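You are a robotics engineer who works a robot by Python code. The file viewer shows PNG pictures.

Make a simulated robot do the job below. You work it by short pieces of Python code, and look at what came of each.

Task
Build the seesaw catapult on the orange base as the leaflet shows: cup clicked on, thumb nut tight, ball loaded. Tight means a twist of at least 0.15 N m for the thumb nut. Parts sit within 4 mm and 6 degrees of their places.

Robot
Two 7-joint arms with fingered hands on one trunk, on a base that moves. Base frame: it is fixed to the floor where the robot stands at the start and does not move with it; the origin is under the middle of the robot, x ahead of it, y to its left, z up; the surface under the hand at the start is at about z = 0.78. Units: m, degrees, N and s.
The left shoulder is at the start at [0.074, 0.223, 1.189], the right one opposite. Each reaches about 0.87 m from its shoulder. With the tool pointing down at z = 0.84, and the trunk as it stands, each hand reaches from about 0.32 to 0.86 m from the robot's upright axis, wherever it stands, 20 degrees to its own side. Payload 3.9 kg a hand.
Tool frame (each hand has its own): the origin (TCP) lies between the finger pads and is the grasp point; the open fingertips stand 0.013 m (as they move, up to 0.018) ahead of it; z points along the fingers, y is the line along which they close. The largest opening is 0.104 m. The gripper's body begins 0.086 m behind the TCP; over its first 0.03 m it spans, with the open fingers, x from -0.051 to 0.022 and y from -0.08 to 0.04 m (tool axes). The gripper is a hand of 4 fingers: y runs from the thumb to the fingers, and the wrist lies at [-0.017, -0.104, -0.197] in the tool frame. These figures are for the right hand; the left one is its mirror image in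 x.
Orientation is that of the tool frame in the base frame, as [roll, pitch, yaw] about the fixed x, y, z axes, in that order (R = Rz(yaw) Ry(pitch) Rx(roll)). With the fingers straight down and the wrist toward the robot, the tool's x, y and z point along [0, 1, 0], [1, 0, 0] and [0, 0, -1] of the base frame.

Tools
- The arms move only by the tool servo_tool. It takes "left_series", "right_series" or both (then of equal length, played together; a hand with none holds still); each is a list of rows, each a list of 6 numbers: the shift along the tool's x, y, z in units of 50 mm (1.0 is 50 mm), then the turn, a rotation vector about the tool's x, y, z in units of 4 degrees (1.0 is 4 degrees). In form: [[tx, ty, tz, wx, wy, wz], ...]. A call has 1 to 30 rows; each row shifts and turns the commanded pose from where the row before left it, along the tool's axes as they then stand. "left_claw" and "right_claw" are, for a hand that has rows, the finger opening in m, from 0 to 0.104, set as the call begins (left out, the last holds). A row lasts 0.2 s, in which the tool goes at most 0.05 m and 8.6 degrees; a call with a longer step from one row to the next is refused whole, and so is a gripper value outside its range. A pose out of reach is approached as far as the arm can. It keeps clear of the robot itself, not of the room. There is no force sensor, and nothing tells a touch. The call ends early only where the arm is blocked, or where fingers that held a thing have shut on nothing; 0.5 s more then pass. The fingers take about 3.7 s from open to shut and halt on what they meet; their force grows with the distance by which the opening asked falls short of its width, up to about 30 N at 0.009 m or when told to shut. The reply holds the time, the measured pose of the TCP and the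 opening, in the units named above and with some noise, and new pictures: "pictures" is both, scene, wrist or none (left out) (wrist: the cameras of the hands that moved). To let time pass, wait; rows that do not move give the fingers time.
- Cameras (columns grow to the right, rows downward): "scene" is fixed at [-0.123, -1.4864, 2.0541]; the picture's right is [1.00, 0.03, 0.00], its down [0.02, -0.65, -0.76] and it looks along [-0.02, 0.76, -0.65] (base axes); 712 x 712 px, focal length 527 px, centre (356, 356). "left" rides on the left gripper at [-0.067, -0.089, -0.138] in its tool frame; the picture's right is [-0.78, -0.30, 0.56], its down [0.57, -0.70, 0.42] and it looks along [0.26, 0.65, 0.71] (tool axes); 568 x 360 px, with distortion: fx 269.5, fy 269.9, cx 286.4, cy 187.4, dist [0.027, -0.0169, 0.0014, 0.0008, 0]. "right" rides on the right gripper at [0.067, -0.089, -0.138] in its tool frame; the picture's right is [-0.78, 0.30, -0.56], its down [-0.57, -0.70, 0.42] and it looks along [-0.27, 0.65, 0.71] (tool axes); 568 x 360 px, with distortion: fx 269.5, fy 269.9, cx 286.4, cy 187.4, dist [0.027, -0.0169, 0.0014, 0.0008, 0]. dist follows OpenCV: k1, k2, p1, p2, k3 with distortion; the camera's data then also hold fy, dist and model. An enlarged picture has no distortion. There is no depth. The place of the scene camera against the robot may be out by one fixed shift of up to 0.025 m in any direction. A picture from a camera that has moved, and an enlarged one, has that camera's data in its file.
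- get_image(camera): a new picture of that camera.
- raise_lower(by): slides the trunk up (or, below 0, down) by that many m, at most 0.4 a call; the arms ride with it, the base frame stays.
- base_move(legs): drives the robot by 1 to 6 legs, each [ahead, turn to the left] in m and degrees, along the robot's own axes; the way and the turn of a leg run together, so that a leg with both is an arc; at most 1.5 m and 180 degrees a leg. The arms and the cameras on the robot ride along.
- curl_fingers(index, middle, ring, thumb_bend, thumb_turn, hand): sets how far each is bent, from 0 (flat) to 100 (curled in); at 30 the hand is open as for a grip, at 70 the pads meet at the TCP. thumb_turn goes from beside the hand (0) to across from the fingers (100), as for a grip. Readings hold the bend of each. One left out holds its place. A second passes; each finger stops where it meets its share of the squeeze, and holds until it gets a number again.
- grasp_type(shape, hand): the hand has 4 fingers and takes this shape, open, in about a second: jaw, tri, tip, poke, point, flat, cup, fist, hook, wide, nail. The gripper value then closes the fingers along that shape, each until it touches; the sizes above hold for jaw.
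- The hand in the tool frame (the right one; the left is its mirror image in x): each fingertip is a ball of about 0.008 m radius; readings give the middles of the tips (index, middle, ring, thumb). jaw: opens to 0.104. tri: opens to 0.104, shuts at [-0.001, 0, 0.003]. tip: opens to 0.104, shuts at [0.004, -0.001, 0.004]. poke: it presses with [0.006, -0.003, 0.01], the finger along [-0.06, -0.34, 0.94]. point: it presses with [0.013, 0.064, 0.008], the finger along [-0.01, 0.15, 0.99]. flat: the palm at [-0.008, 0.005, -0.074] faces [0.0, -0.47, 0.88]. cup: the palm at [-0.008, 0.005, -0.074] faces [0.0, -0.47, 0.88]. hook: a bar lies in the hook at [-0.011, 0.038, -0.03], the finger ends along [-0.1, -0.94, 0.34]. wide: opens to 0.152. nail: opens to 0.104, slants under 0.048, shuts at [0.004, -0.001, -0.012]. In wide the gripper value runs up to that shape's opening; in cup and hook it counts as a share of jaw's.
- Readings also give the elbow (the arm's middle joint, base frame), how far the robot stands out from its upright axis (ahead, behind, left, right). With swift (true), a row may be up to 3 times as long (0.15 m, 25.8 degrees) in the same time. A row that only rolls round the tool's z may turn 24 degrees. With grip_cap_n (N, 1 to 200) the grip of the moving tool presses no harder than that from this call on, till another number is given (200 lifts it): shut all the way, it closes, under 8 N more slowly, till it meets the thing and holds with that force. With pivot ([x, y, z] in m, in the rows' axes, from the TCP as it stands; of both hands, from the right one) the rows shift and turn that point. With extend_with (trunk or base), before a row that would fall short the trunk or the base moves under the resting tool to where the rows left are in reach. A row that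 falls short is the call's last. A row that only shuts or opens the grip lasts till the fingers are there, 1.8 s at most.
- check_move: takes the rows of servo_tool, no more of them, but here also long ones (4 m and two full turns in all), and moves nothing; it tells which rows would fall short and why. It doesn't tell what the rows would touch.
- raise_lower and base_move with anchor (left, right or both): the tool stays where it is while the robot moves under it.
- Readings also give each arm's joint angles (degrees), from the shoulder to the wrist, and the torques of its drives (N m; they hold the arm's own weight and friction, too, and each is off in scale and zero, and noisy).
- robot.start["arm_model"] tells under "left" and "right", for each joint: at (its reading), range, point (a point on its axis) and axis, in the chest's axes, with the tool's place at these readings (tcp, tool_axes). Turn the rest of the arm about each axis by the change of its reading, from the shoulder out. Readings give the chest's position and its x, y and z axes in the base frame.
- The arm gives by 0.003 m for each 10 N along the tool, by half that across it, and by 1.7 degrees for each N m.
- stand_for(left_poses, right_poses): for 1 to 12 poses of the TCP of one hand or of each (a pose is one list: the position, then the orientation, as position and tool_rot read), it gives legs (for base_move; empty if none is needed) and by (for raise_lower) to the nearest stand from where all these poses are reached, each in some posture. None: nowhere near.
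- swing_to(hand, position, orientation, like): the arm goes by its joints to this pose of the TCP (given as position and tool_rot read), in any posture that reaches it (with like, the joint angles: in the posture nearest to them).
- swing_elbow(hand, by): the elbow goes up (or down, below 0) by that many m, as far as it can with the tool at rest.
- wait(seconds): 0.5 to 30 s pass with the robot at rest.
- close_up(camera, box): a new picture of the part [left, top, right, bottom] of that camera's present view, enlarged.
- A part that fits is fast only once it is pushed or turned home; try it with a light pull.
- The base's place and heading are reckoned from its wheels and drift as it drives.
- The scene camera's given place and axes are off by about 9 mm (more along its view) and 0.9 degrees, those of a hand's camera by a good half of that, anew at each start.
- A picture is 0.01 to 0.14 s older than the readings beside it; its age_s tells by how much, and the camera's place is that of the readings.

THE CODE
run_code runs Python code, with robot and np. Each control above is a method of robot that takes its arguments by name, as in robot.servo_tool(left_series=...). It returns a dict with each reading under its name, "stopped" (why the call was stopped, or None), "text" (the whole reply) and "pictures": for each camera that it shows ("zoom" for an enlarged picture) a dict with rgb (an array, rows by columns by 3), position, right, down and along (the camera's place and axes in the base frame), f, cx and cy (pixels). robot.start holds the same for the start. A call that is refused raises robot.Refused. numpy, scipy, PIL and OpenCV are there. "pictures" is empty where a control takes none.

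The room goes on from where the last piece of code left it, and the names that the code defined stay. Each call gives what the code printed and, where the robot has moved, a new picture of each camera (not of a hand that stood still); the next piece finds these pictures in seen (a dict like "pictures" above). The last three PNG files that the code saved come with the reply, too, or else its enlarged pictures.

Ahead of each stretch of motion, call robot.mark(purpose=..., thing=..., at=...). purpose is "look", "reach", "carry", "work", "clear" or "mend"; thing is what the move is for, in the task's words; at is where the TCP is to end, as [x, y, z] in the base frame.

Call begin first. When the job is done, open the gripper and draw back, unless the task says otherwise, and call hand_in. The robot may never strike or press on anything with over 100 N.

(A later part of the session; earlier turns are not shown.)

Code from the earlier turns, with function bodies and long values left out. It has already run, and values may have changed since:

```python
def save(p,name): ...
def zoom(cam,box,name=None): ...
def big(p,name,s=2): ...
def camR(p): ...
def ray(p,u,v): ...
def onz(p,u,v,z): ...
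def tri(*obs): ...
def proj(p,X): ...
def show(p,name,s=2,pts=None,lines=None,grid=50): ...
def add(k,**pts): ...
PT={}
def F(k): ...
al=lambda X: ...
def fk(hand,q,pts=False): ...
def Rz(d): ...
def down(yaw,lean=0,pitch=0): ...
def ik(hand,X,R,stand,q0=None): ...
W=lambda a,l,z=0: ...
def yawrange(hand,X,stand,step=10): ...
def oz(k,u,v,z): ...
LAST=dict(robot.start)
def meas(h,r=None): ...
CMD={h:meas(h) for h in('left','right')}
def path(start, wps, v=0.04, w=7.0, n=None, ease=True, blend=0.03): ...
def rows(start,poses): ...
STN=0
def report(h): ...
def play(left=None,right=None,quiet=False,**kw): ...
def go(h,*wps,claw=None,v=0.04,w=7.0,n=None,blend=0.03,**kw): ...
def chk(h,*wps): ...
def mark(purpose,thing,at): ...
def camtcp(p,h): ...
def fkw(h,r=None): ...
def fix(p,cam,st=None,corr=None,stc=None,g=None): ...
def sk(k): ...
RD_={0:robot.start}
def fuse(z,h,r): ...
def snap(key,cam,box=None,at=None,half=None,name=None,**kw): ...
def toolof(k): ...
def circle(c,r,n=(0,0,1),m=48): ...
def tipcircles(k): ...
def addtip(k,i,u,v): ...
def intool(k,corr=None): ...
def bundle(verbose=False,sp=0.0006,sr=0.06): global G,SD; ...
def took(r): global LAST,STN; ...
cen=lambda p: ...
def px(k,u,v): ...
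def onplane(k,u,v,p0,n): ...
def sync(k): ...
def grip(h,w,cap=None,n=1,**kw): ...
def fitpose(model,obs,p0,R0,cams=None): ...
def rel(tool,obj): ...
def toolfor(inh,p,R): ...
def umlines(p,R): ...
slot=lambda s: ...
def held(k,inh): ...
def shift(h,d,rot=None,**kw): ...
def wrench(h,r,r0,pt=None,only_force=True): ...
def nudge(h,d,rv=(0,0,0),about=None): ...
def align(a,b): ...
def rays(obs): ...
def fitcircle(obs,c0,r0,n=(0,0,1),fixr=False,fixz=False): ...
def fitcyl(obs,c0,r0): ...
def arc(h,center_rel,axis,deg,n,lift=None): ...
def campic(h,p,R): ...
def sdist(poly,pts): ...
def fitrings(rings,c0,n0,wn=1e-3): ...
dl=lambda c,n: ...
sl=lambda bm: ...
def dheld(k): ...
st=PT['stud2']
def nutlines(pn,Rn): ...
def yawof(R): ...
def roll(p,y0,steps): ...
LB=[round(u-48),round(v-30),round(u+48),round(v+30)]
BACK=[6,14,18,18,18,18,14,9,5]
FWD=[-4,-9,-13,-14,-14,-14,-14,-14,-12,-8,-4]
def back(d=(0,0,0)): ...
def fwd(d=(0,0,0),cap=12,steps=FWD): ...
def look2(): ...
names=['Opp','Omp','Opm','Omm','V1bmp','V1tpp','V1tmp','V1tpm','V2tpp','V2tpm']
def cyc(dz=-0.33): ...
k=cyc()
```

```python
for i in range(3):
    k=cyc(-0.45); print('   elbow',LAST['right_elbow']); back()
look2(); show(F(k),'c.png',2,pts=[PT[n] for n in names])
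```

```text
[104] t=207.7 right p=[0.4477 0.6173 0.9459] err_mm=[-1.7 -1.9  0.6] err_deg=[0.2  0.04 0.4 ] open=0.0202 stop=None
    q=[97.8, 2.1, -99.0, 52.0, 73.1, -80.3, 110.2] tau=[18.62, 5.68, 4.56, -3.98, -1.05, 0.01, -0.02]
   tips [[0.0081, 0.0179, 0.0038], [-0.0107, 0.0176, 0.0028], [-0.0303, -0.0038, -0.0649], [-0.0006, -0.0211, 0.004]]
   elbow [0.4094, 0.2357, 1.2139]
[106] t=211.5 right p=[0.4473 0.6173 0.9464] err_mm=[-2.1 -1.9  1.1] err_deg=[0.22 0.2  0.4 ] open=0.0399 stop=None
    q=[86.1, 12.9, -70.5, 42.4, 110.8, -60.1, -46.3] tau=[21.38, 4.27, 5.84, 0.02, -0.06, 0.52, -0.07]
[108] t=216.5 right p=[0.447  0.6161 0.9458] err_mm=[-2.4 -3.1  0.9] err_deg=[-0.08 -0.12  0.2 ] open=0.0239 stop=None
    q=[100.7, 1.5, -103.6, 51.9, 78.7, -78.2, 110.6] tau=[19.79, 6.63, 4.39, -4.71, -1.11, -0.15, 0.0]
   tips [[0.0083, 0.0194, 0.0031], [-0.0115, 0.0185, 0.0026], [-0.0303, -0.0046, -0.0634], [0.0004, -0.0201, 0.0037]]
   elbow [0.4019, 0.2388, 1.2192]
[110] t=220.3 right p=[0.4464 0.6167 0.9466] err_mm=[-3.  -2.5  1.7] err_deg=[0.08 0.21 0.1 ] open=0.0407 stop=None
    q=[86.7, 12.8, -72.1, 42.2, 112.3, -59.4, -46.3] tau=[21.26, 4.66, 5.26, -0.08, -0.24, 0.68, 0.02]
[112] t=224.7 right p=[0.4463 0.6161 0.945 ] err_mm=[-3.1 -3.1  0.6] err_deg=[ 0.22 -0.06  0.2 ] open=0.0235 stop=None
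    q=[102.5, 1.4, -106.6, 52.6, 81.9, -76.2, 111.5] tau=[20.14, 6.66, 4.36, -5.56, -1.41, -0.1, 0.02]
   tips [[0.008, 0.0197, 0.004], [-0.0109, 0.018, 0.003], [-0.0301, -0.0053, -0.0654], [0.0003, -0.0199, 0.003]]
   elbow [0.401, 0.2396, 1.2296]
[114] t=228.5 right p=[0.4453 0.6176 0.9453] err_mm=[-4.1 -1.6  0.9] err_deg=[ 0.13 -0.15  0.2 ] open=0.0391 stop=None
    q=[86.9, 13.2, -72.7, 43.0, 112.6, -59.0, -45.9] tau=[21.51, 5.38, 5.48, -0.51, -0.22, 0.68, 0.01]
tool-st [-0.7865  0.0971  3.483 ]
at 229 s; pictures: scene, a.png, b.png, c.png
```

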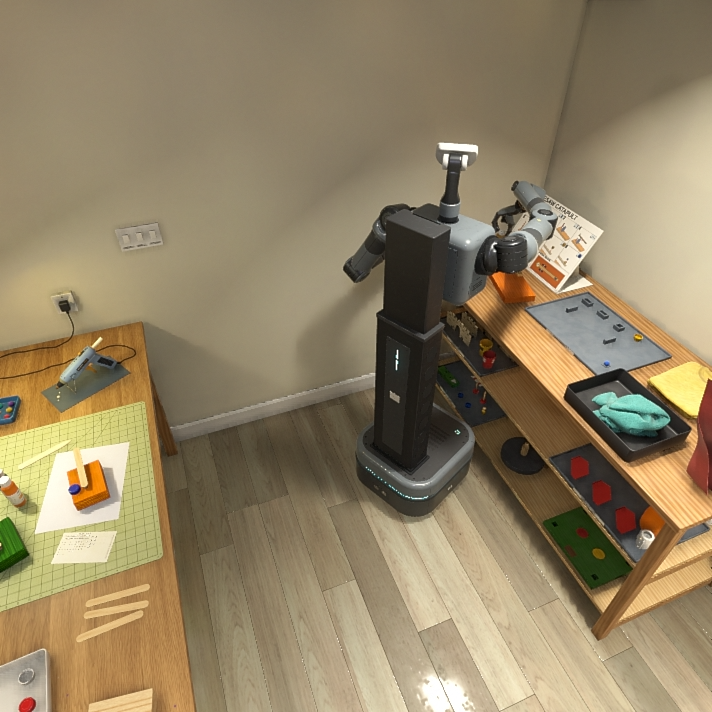

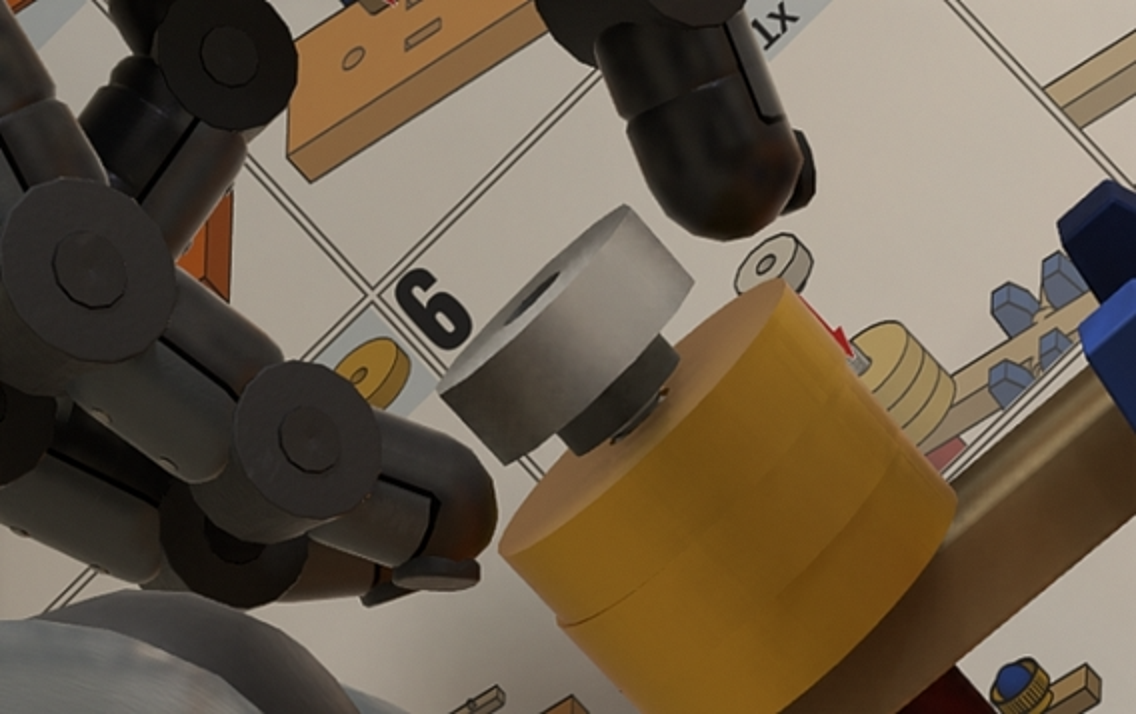

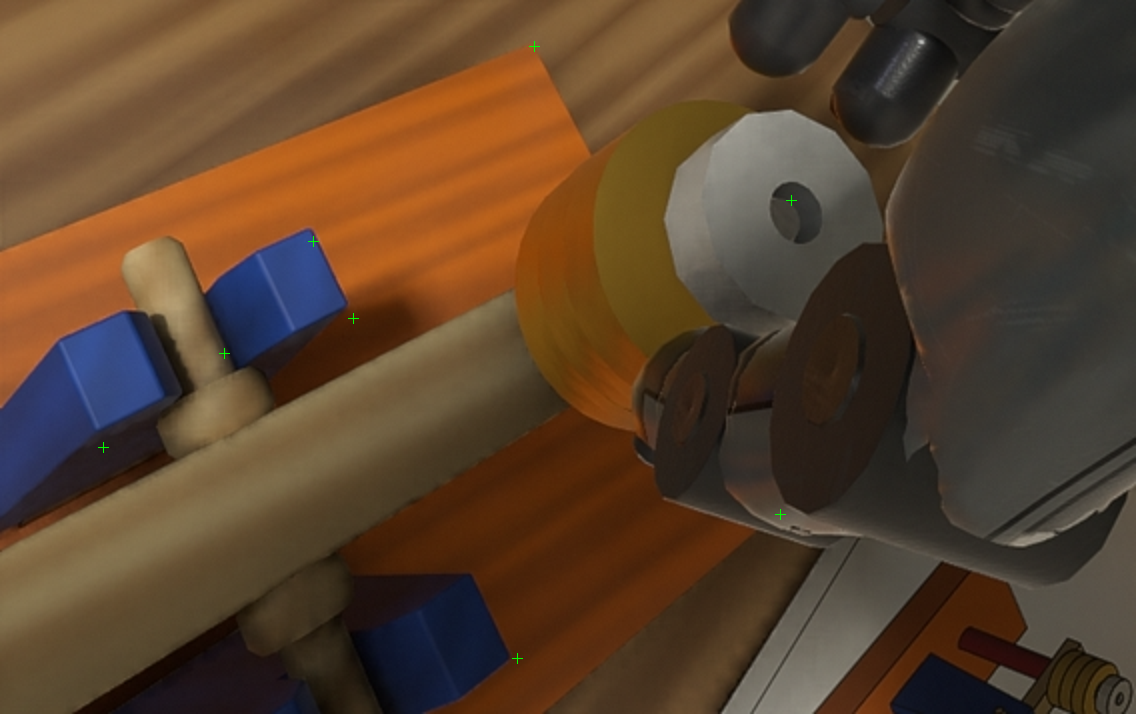

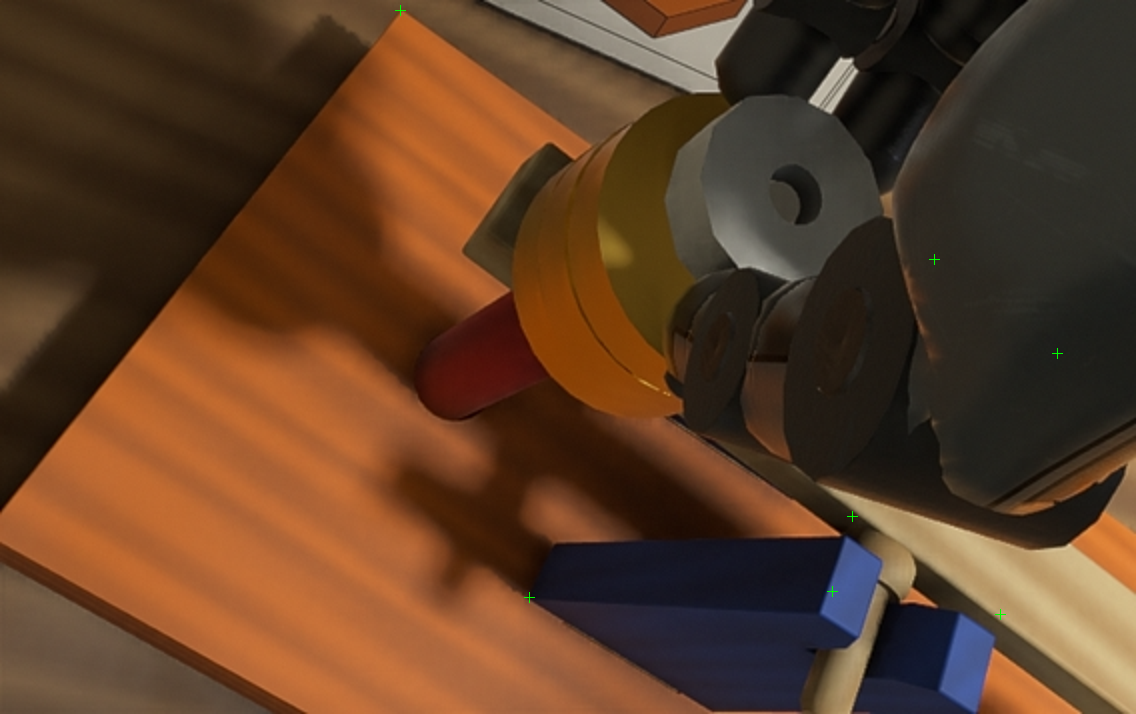

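```python
for i in range(2):
    k=cyc(-0.5); print('   elbow',LAST['right_elbow']); back((0.2,0,-0.4))
look2(); snap('l%dz'%STN,'left',box=[216,72,278,112],name='c.png')
```

```text
[116] t=232.7 right p=[0.4456 0.6173 0.946 ] err_mm=[-3.8 -1.9  2.1] err_deg=[0.25 0.26 0.3 ] open=0.02 stop=None
    q=[101.8, 1.5, -105.2, 52.3, 80.5, -77.1, 111.0] tau=[18.01, 7.03, 3.95, -4.28, -0.89, -0.35, -0.07]
   tips [[0.0082, 0.0176, 0.0036], [-0.0109, 0.0168, 0.0037], [-0.0301, -0.0041, -0.0654], [-0.0002, -0.021, 0.0028]]
   elbow [0.3999, 0.2383, 1.2272]
[118] t=236.8 right p=[0.4458 0.6165 0.9444] err_mm=[-3.8 -2.7  0.9] err_deg=[0.16 0.28 0.1 ] open=0.0385 stop=None
    q=[87.0, 13.2, -72.7, 42.6, 113.1, -59.1, -46.2] tau=[21.43, 5.12, 5.51, -0.01, -0.25, 0.66, 0.02]
[120] t=241.1 right p=[0.4471 0.6164 0.9443] err_mm=[-2.5 -2.8  1.3] err_deg=[0.17 0.14 0.1 ] open=0.0194 stop=None
    q=[101.0, 1.7, -104.3, 52.4, 79.2, -77.6, 111.3] tau=[18.28, 5.81, 4.44, -4.28, -0.9, -0.17, -0.06]
   tips [[0.0082, 0.0171, 0.0039], [-0.0106, 0.0172, 0.0037], [-0.0306, -0.0053, -0.0643], [0.0, -0.0216, 0.0023]]
   elbow [0.4041, 0.2378, 1.2218]
[122] t=245.1 right p=[0.4475 0.6161 0.9435] err_mm=[-2.3 -3.1  0.9] err_deg=[0.3  0.27 0.5 ] open=0.0397 stop=None
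    q=[86.7, 12.5, -72.0, 41.3, 112.8, -59.7, -47.3] tau=[21.57, 4.84, 5.81, -0.19, -0.09, 0.53, -0.01]
tool-st [1.3899 0.1766 1.1656]
at 245 s; pictures: scene, a.png, b.png, c.png
```

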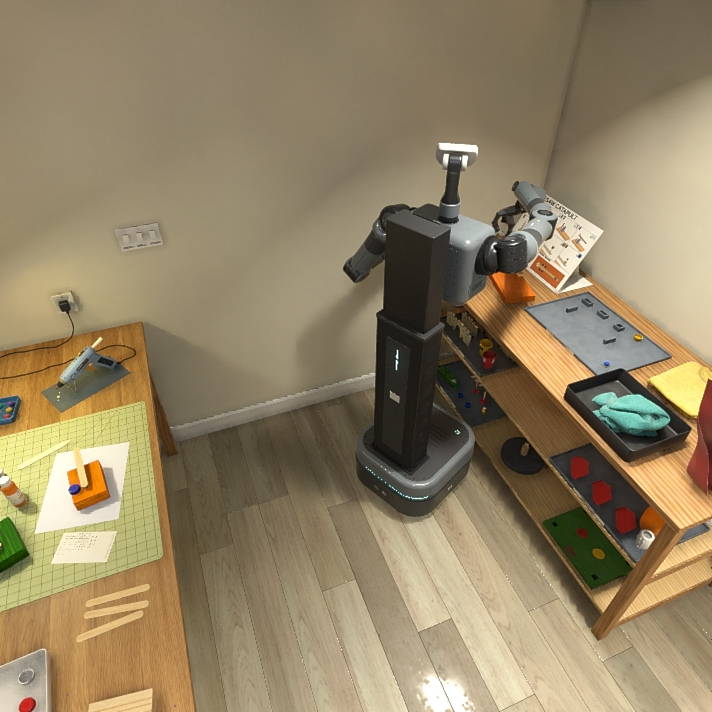

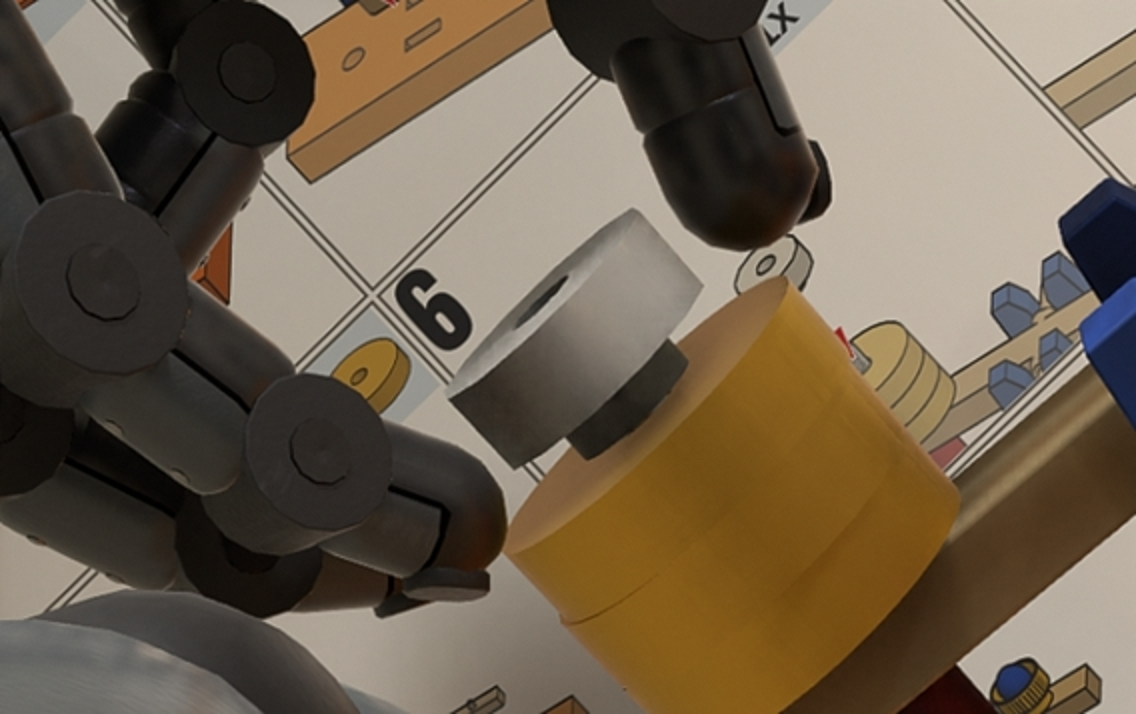

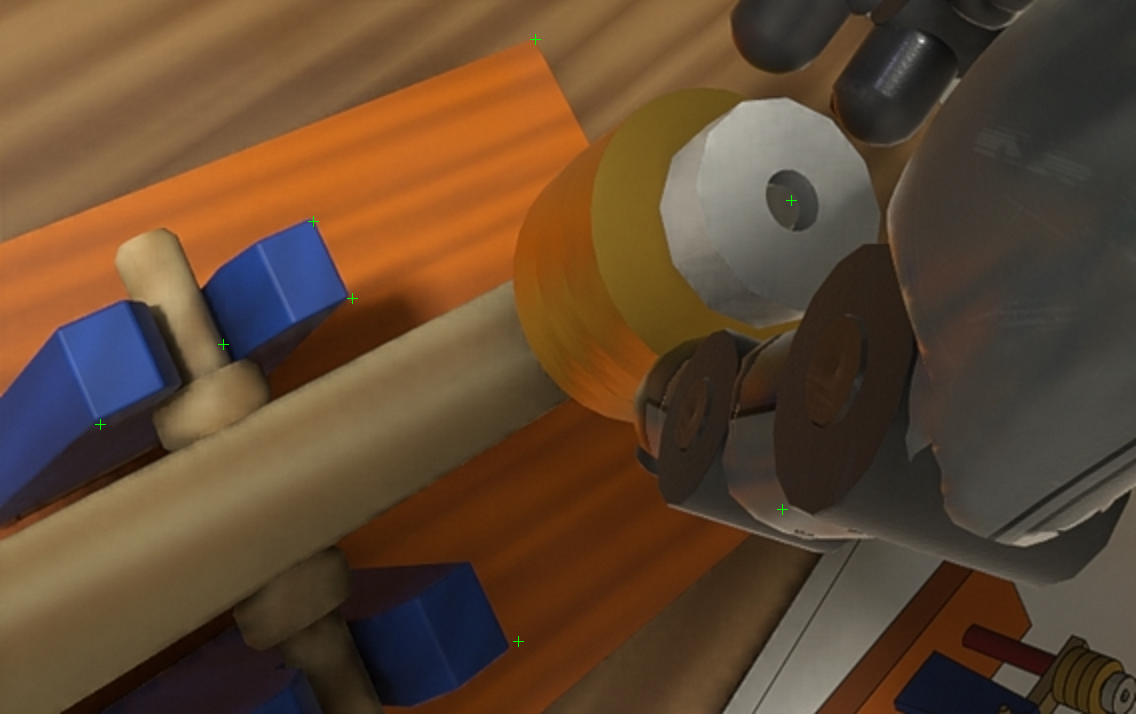

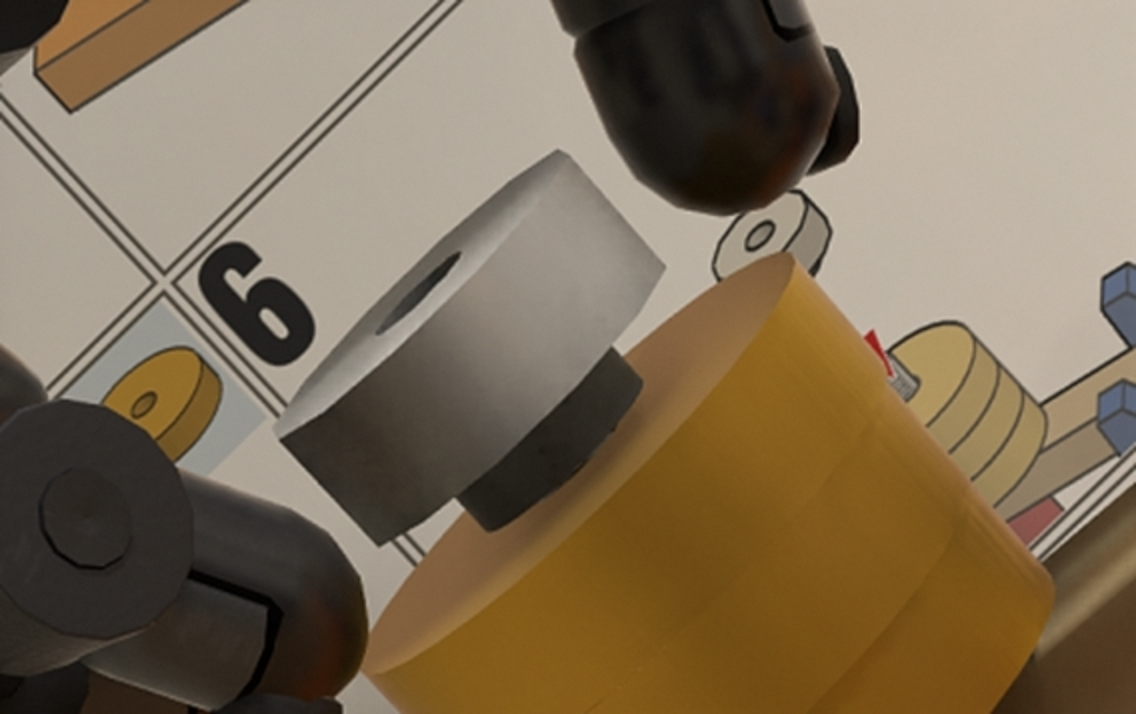

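```python
k=cyc(0.0); print(wrench('right',LAST,RD_[120],only_force=False))
look2()
```

```text
[124] t=249.6 right p=[0.4479 0.6158 0.9438] err_mm=[-1.9 -3.4  1.2] err_deg=[ 0.02 -0.1   0.2 ] open=0.0203 stop=None
    q=[103.0, 0.9, -107.6, 52.0, 83.1, -75.9, 111.1] tau=[18.82, 6.81, 4.11, -5.36, -1.3, 0.03, -0.06]
   tips [[0.0092, 0.0199, 0.0044], [-0.0113, 0.0176, 0.0035], [-0.0303, -0.0052, -0.0649], [-0.0008, -0.02, 0.0036]]
[-2.03 -4.93  0.13  0.6  -0.08  0.19]
tool-st [ 1.2346 -0.8277  1.6343]
at 250 s; pictures: scene, right, a.png, b.png
```

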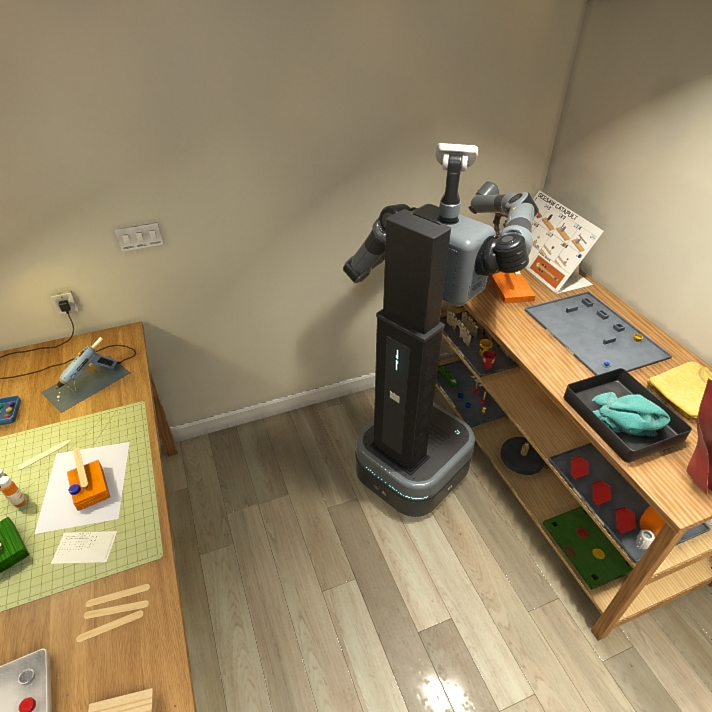

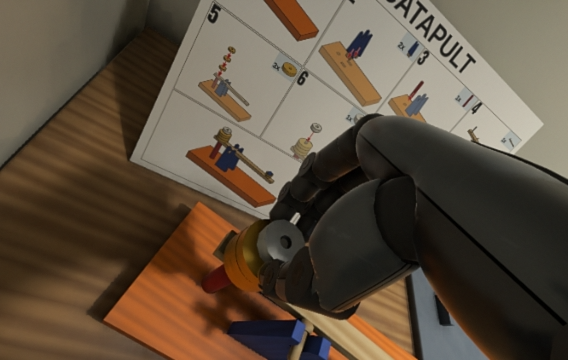

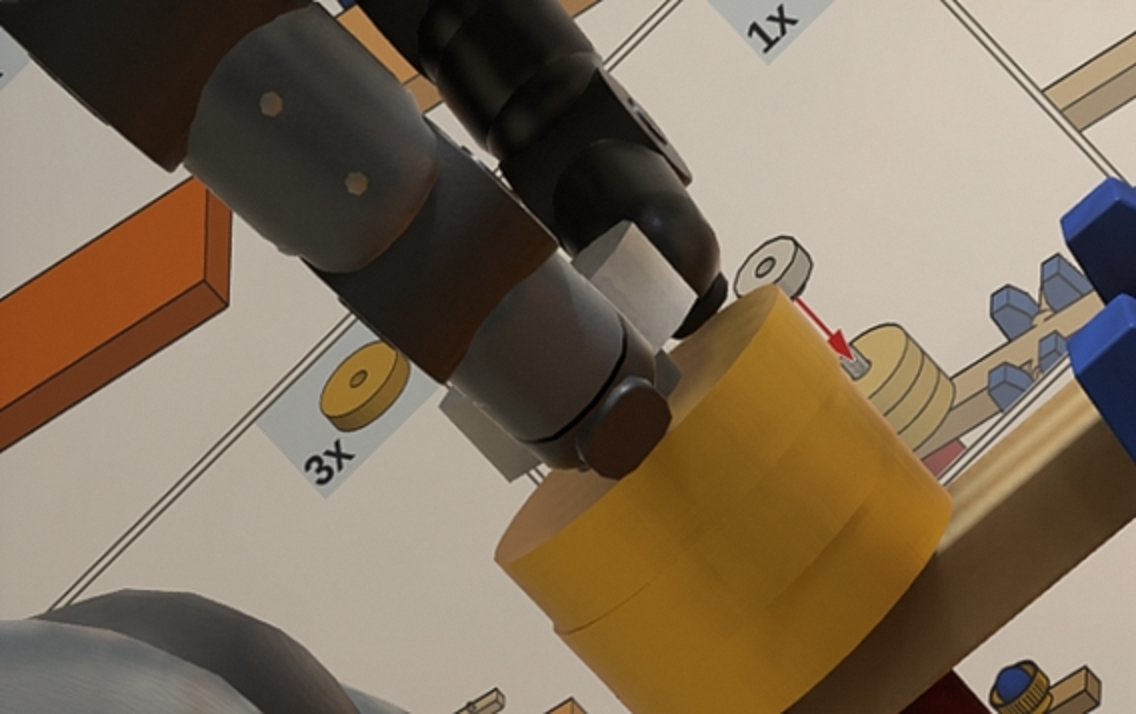

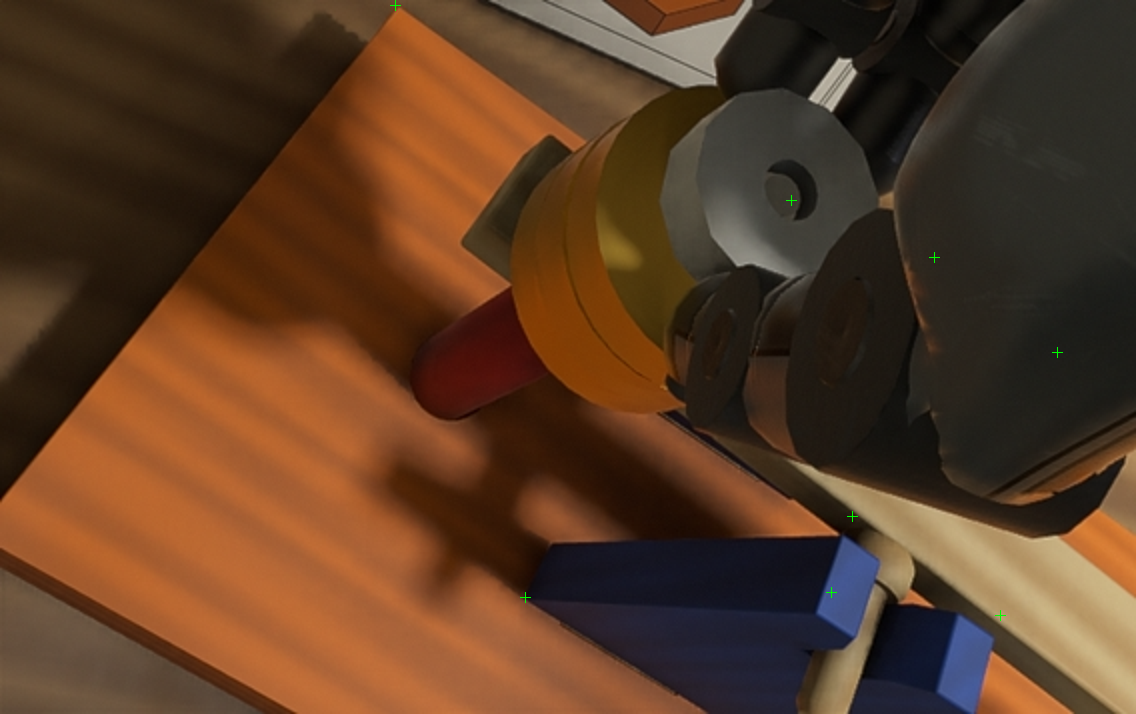

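```python
back((-0.3,0,0.0))
snap('r126','right',box=[110,200,362,360]); snap('l126','left',box=LB); print(STN)
ra=grip('right',0.0,cap=22)
snap('r127','right',box=[110,200,362,360],name='c.png',pts=[PT[n] for n in names])
p,R=CMD['right']; r=play(right=roll(p,yawof(R),[-3,-5,-5,-5,-2])); print(r['right_fingertips'])
look2()
x,Rt_,P,AX=fk('right',r['right_joint angles'],True); C=np.array(r['chest axes']).T
print(np.array([np.r_[C@np.cross(a,x-p),C@a] for a,p in zip(AX,P)]).round(3))
```

```text
[126] t=253.7 right p=[0.4487 0.616  0.9429] err_mm=[-0.8 -3.2  0.3] err_deg=[0.  0.  0.4] open=0.0397 stop=None
    q=[86.7, 12.8, -72.3, 42.1, 112.4, -59.3, -46.5] tau=[21.42, 4.55, 5.86, 0.08, -0.12, 0.46, -0.05]
126
[127] t=255.2 right p=[0.4483 0.6164 0.9426] err_mm=[-1.2 -2.8 -0. ] err_deg=[ 0.07 -0.07  0.4 ] open=0.0191 stop=None
    q=[86.6, 12.8, -72.3, 42.2, 112.4, -59.3, -46.5] tau=[21.11, 5.83, 5.97, -0.04, -0.15, 0.73, -0.01]
    tips [[0.008, 0.0177, 0.0036], [-0.0111, 0.0168, 0.0039], [-0.03, -0.0073, -0.0591], [-0.0008, -0.0196, 0.0031]]
[128] t=256.6 right p=[0.4469 0.6175 0.9429] err_mm=[-2.6 -1.7  0.3] err_deg=[ 0.02  0.22 -0.  ] open=0.0188 stop=None
    q=[89.9, 22.7, -86.1, 63.2, 104.0, -42.2, -10.4] tau=[22.04, 6.03, 8.38, -1.98, -0.69, 1.16, 0.06]
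[[0.0082, 0.0173, 0.0043], [-0.0111, 0.0168, 0.0039], [-0.0302, -0.0043, -0.0638], [-0.0008, -0.0196, 0.0031]]
tool-st [0.3938 0.5729 1.0249]
[[-0.03   0.232  0.573  0.712 -0.637  0.295]
 [ 0.678 -0.073  0.17   0.219 -0.199 -0.955]
 [-0.197  0.197  0.387  0.733  0.68   0.027]
 [-0.464 -0.1   -0.068 -0.175  0.15   0.973]
 [-0.172 -0.053 -0.03  -0.257  0.947 -0.192]
 [-0.037  0.196  0.101  0.965  0.239 -0.112]
 [-0.037 -0.001  0.01  -0.231  0.558 -0.797]]
at 257 s; pictures: scene, right, c.png, a.png, b.png
```

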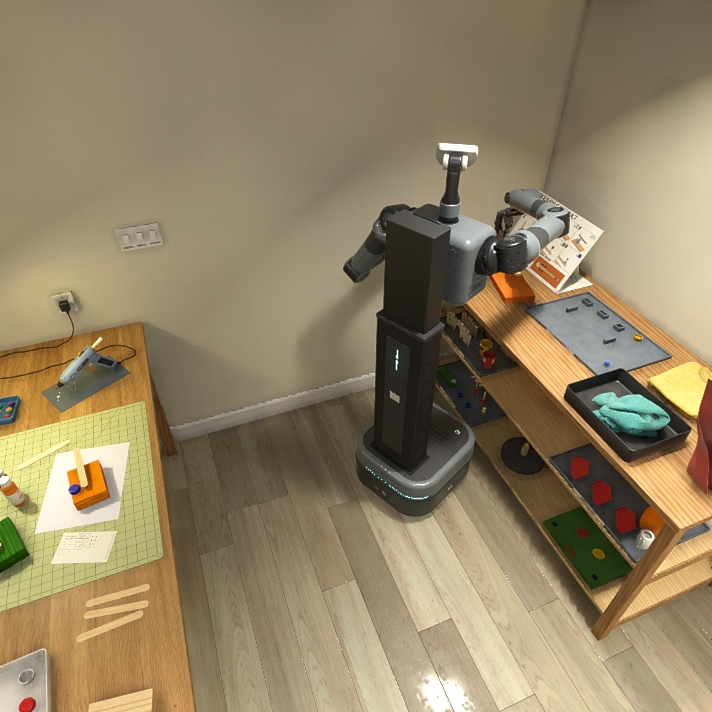

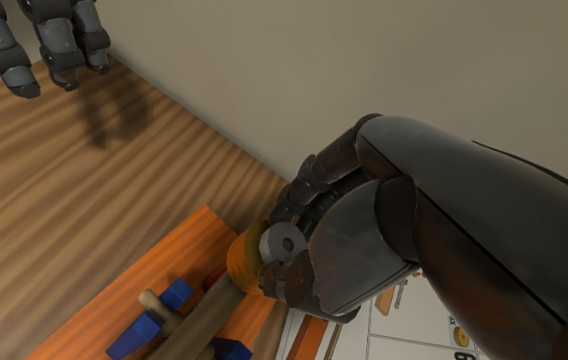

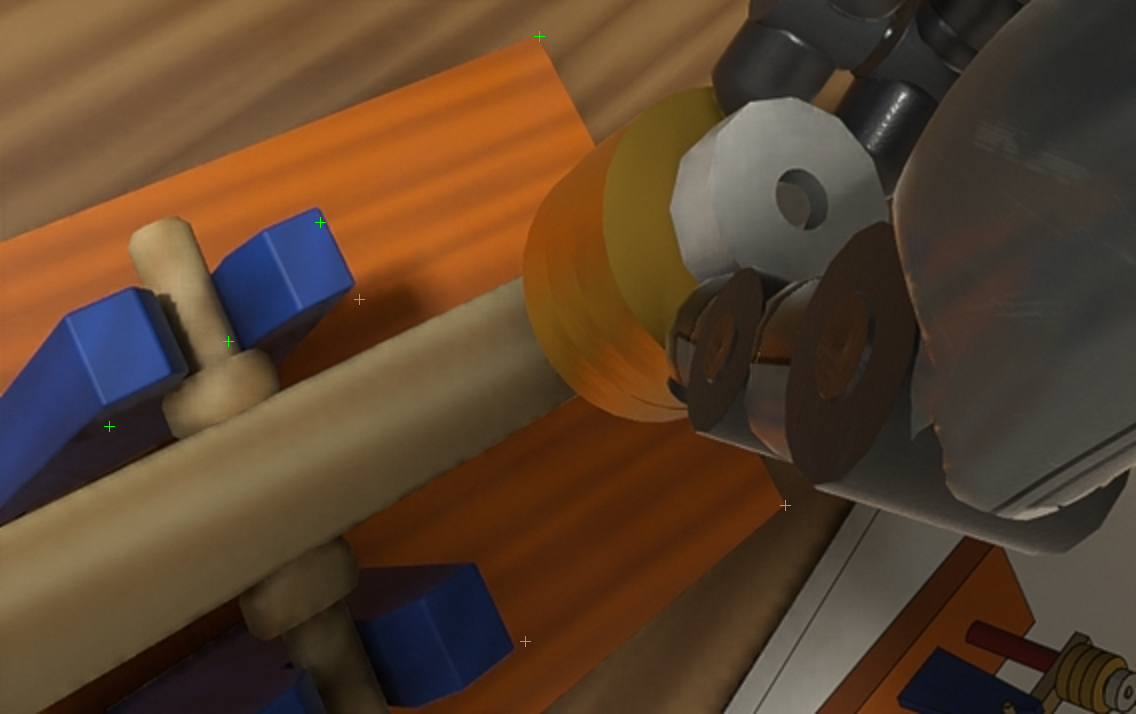

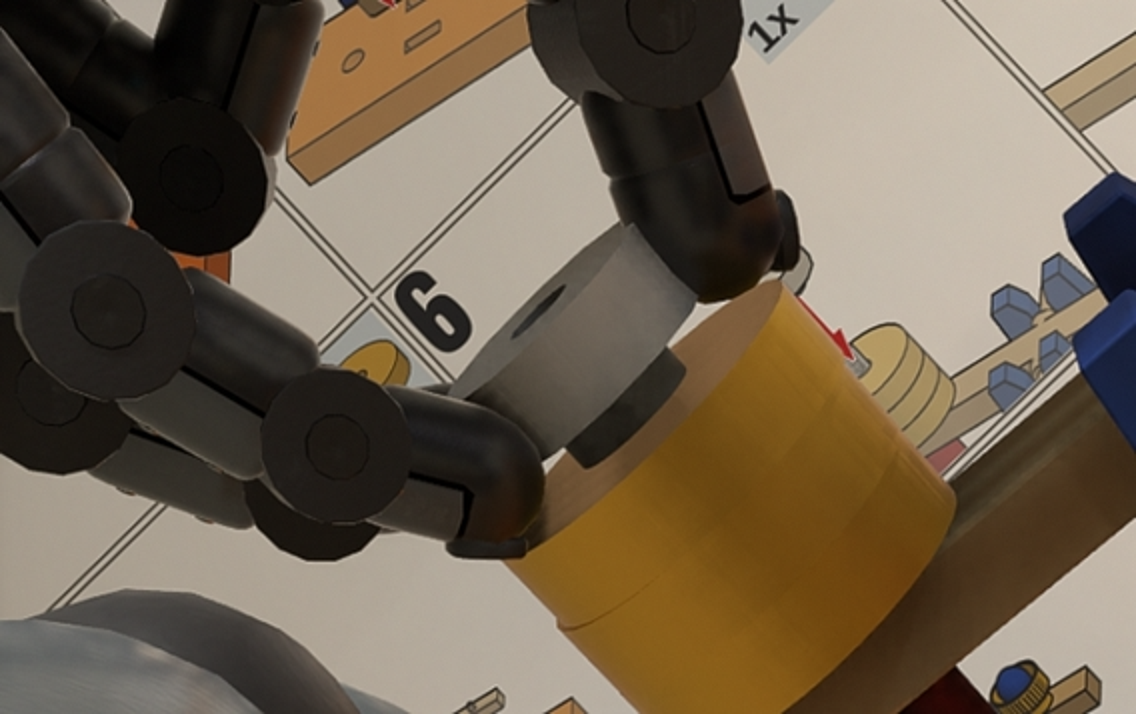

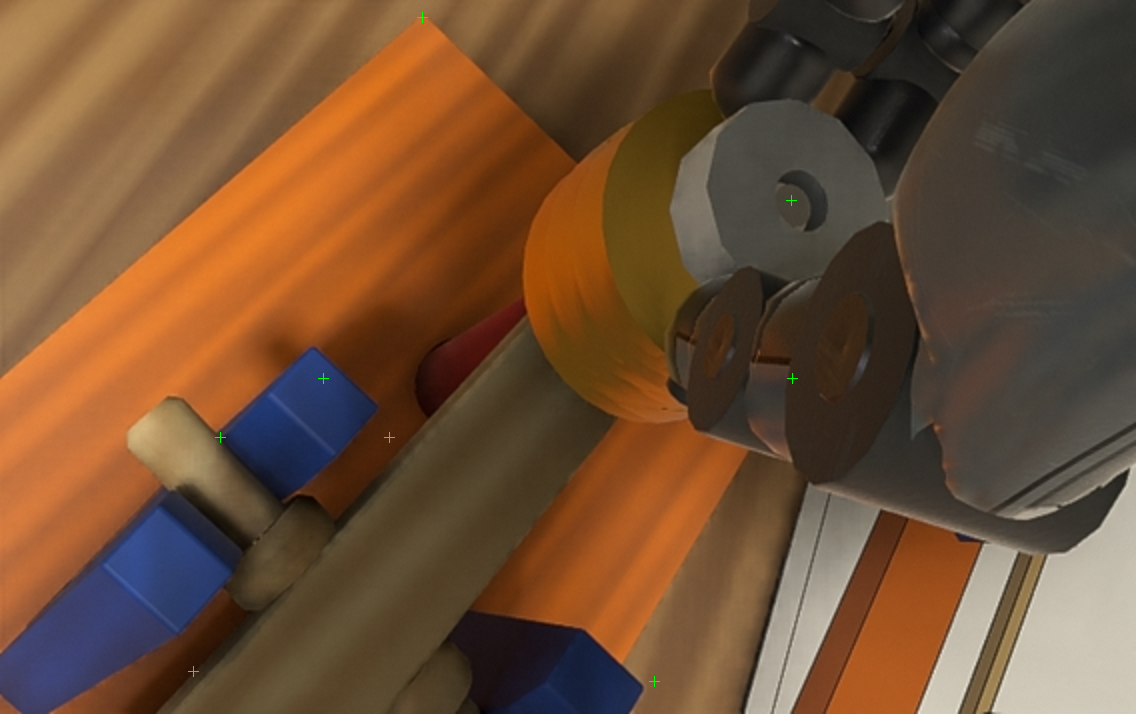

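```python
g=robot.get_image(camera='left'); print(g.keys(), g['text'])
g=robot.check_move(right_series=[[0,0,0,0,0,0]]); print(g.keys(), g['text'])
T=np.array([RD_[s]['right_joint torques'] for s in range(82,128)]); print(T[:,6].mean(),T[:,6].std())
print([ (s,RD_[s]['right_joint torques'][6]) for s in range(84,128,4)],[ (s,RD_[s]['right_joint torques'][6]) for s in range(85,128,4)])
```

```text
dict_keys(['stopped', 'text', 'taken', 'pictures']) taken
dict_keys(['stopped', 'text', 'every row is in reach', 'right fingertips at the last pose, as now bent (base frame)', 'pictures']) every row is in reach
right fingertips at the last pose, as now bent (base frame): [[0.433, 0.63, 0.939], [0.451, 0.637, 0.939], [0.477, 0.623, 1.007], [0.455, 0.599, 0.94]]
-0.021739130434782615 0.029140167095853983
[(84, 0.01), (88, -0.03), (92, -0.01), (96, -0.04), (100, 0.01), (104, -0.02), (108, 0.0), (112, 0.02), (116, -0.07), (120, -0.06), (124, -0.06)] [(85, -0.04), (89, -0.02), (93, -0.04), (97, -0.03), (101, -0.05), (105, -0.01), (109, 0.01), (113, -0.01), (117, -0.03), (121, -0.01), (125, -0.01)]
at 257 s; pictures: scene
```

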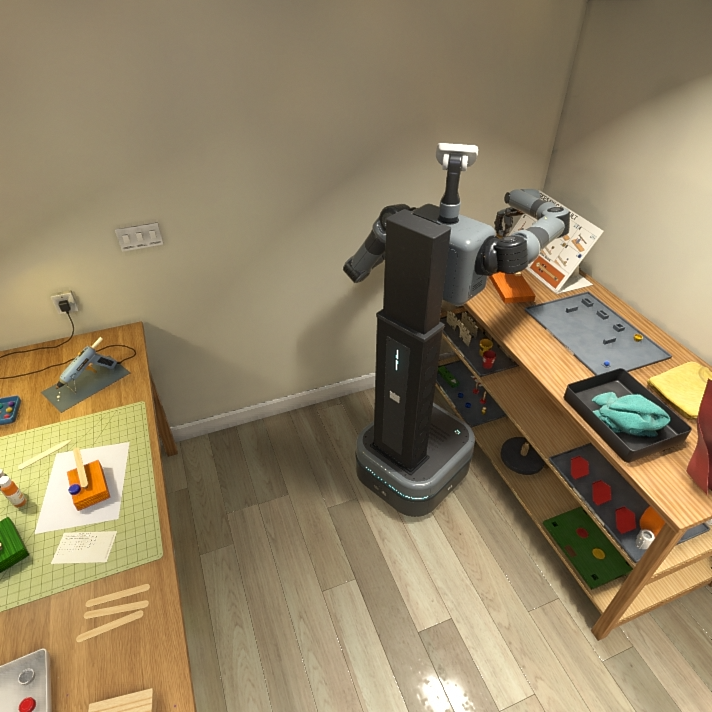

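```python
p,R=CMD['right']; r=play(right=roll(p,yawof(R),[-3,-5,-5,-5,-2])); print(r['right_fingertips'])
look2()
snap('l129w','left',box=[190,40,410,180],name='c.png',pts=[PT[n] for n in names])
def Jac(h,r):
    x,Rt_,P,AX=fk(h,r[h+'_joint angles'],True); C=np.array(r['chest axes']).T
    return np.array([np.r_[C@np.cross(a,x-p),C@a] for a,p in zip(AX,P)])
print(Jac('right',r).round(3))
```

```text
[129] t=258.0 right p=[0.4472 0.6178 0.943 ] err_mm=[-2.3 -1.4  0.4] err_deg=[-0.11  0.2   0.6 ] open=0.0188 stop=None
    q=[97.5, 24.9, -101.1, 73.5, 88.2, -33.0, 31.4] tau=[20.95, 5.76, 8.89, -4.47, -0.81, 0.95, 0.02]
[[0.0082, 0.0173, 0.0043], [-0.011, 0.016, 0.0043], [-0.0297, -0.0035, -0.0652], [0.0003, -0.0202, 0.0024]]
tool-st [0.7117 0.1767 0.9771]
[[-0.029  0.233  0.573  0.712 -0.637  0.295]
 [ 0.646 -0.049  0.213  0.305 -0.098 -0.947]
 [-0.286  0.216  0.38   0.722  0.672  0.163]
 [-0.456 -0.174 -0.171 -0.419  0.238  0.876]
 [-0.102 -0.069 -0.068 -0.322  0.863 -0.388]
 [-0.121  0.157  0.097  0.835  0.452  0.312]
 [-0.035  0.012  0.01  -0.028  0.602 -0.798]]
at 258 s; pictures: scene, right, a.png, b.png, c.png
```

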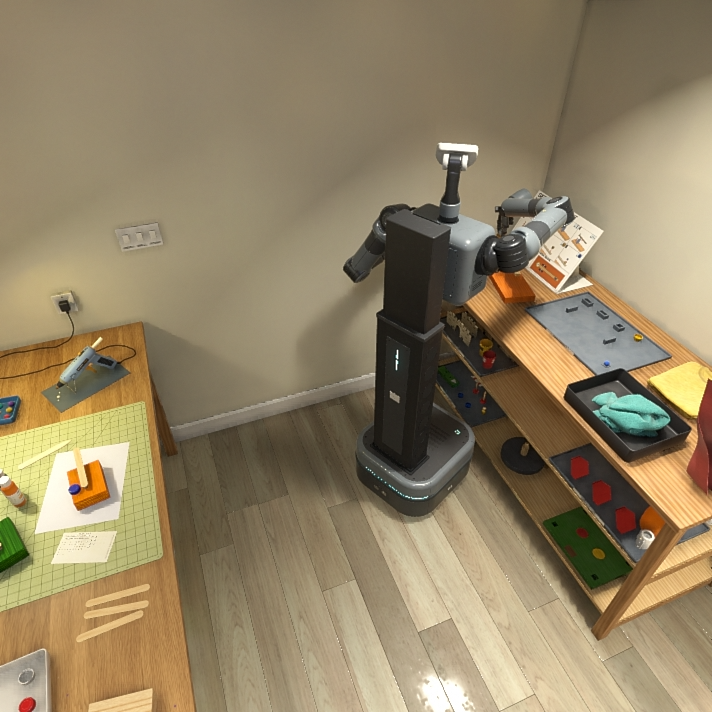

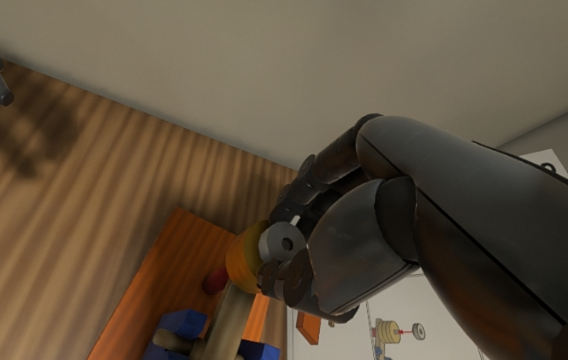

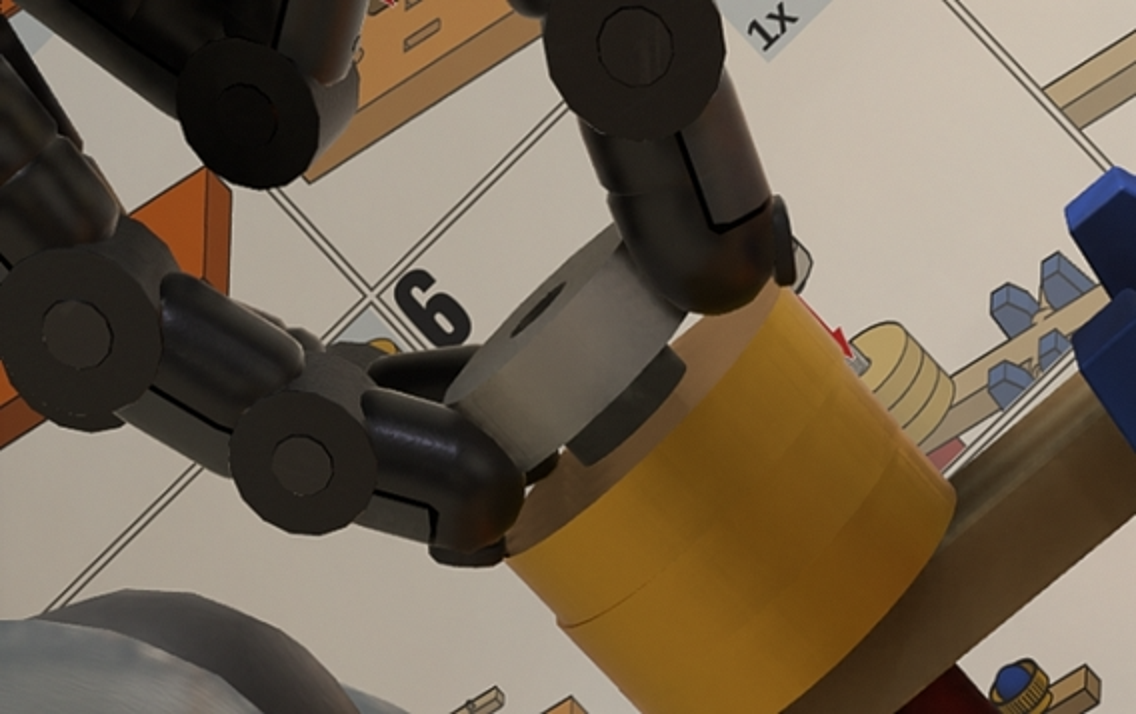

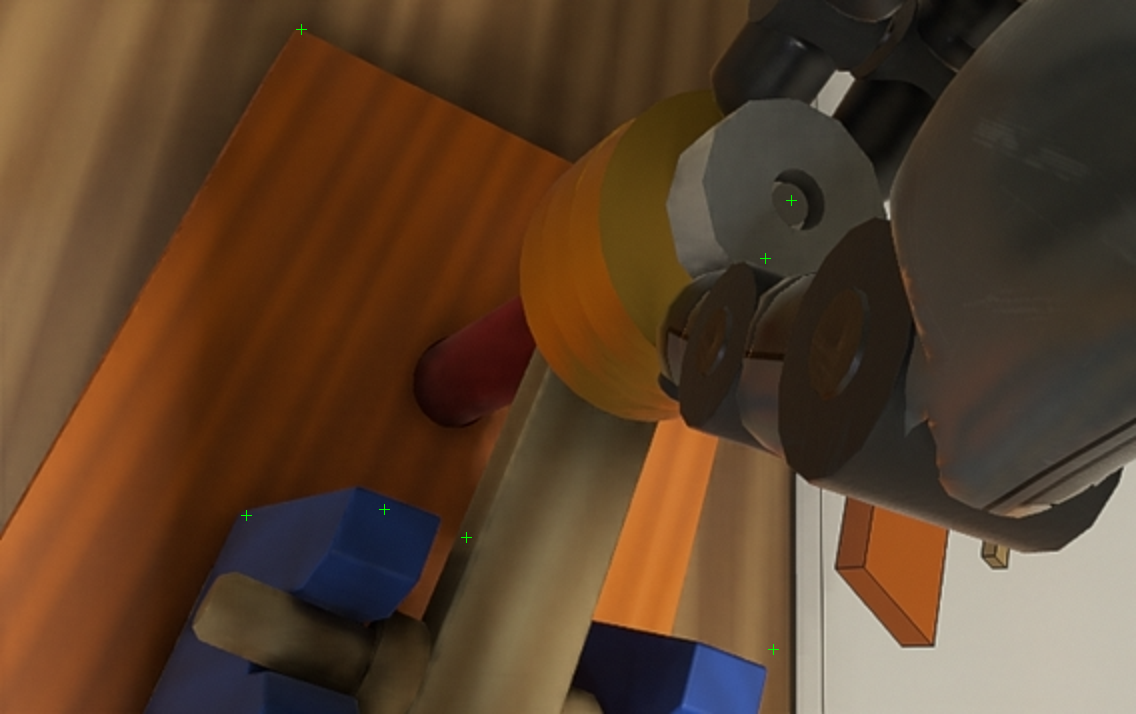

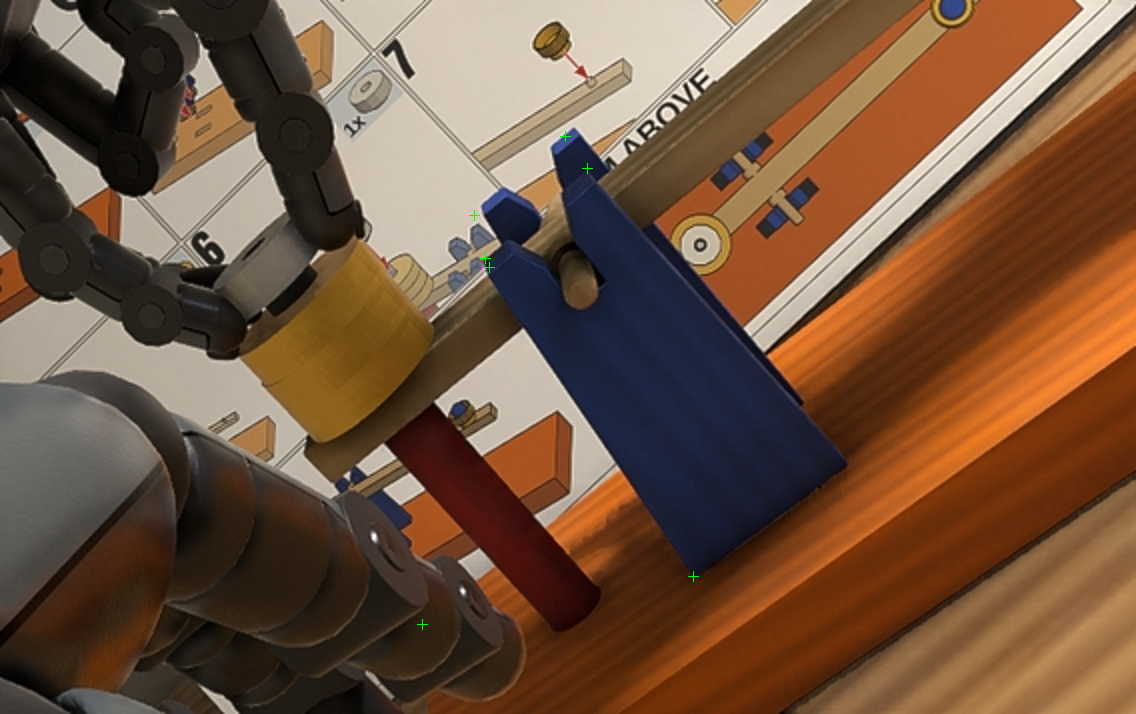

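```python
p,R=CMD['right']; r=play(right=roll(p,yawof(R),[-3,-6,-7,-6,-3])); print(r['right_fingertips'])
look2()
snap('l130w','left',box=[190,40,410,180],name='c.png',pts=[PT[n] for n in names])
```

```text
[130] t=259.2 right p=[0.4467 0.6176 0.9429] err_mm=[-2.8 -1.6  0.3] err_deg=[0.04 0.09 0.4 ] open=0.0188 stop=None
    q=[101.8, 22.4, -107.6, 77.2, 71.2, -41.4, 73.6] tau=[20.67, 6.28, 7.22, -4.59, -1.0, 0.42, 0.02]
[[0.0082, 0.0173, 0.0043], [-0.011, 0.016, 0.0043], [-0.0297, -0.0035, -0.0652], [0.0003, -0.0202, 0.0024]]
tool-st [0.5787 0.1811 0.6854]
at 259 s; pictures: scene, right, a.png, b.png, c.png
```

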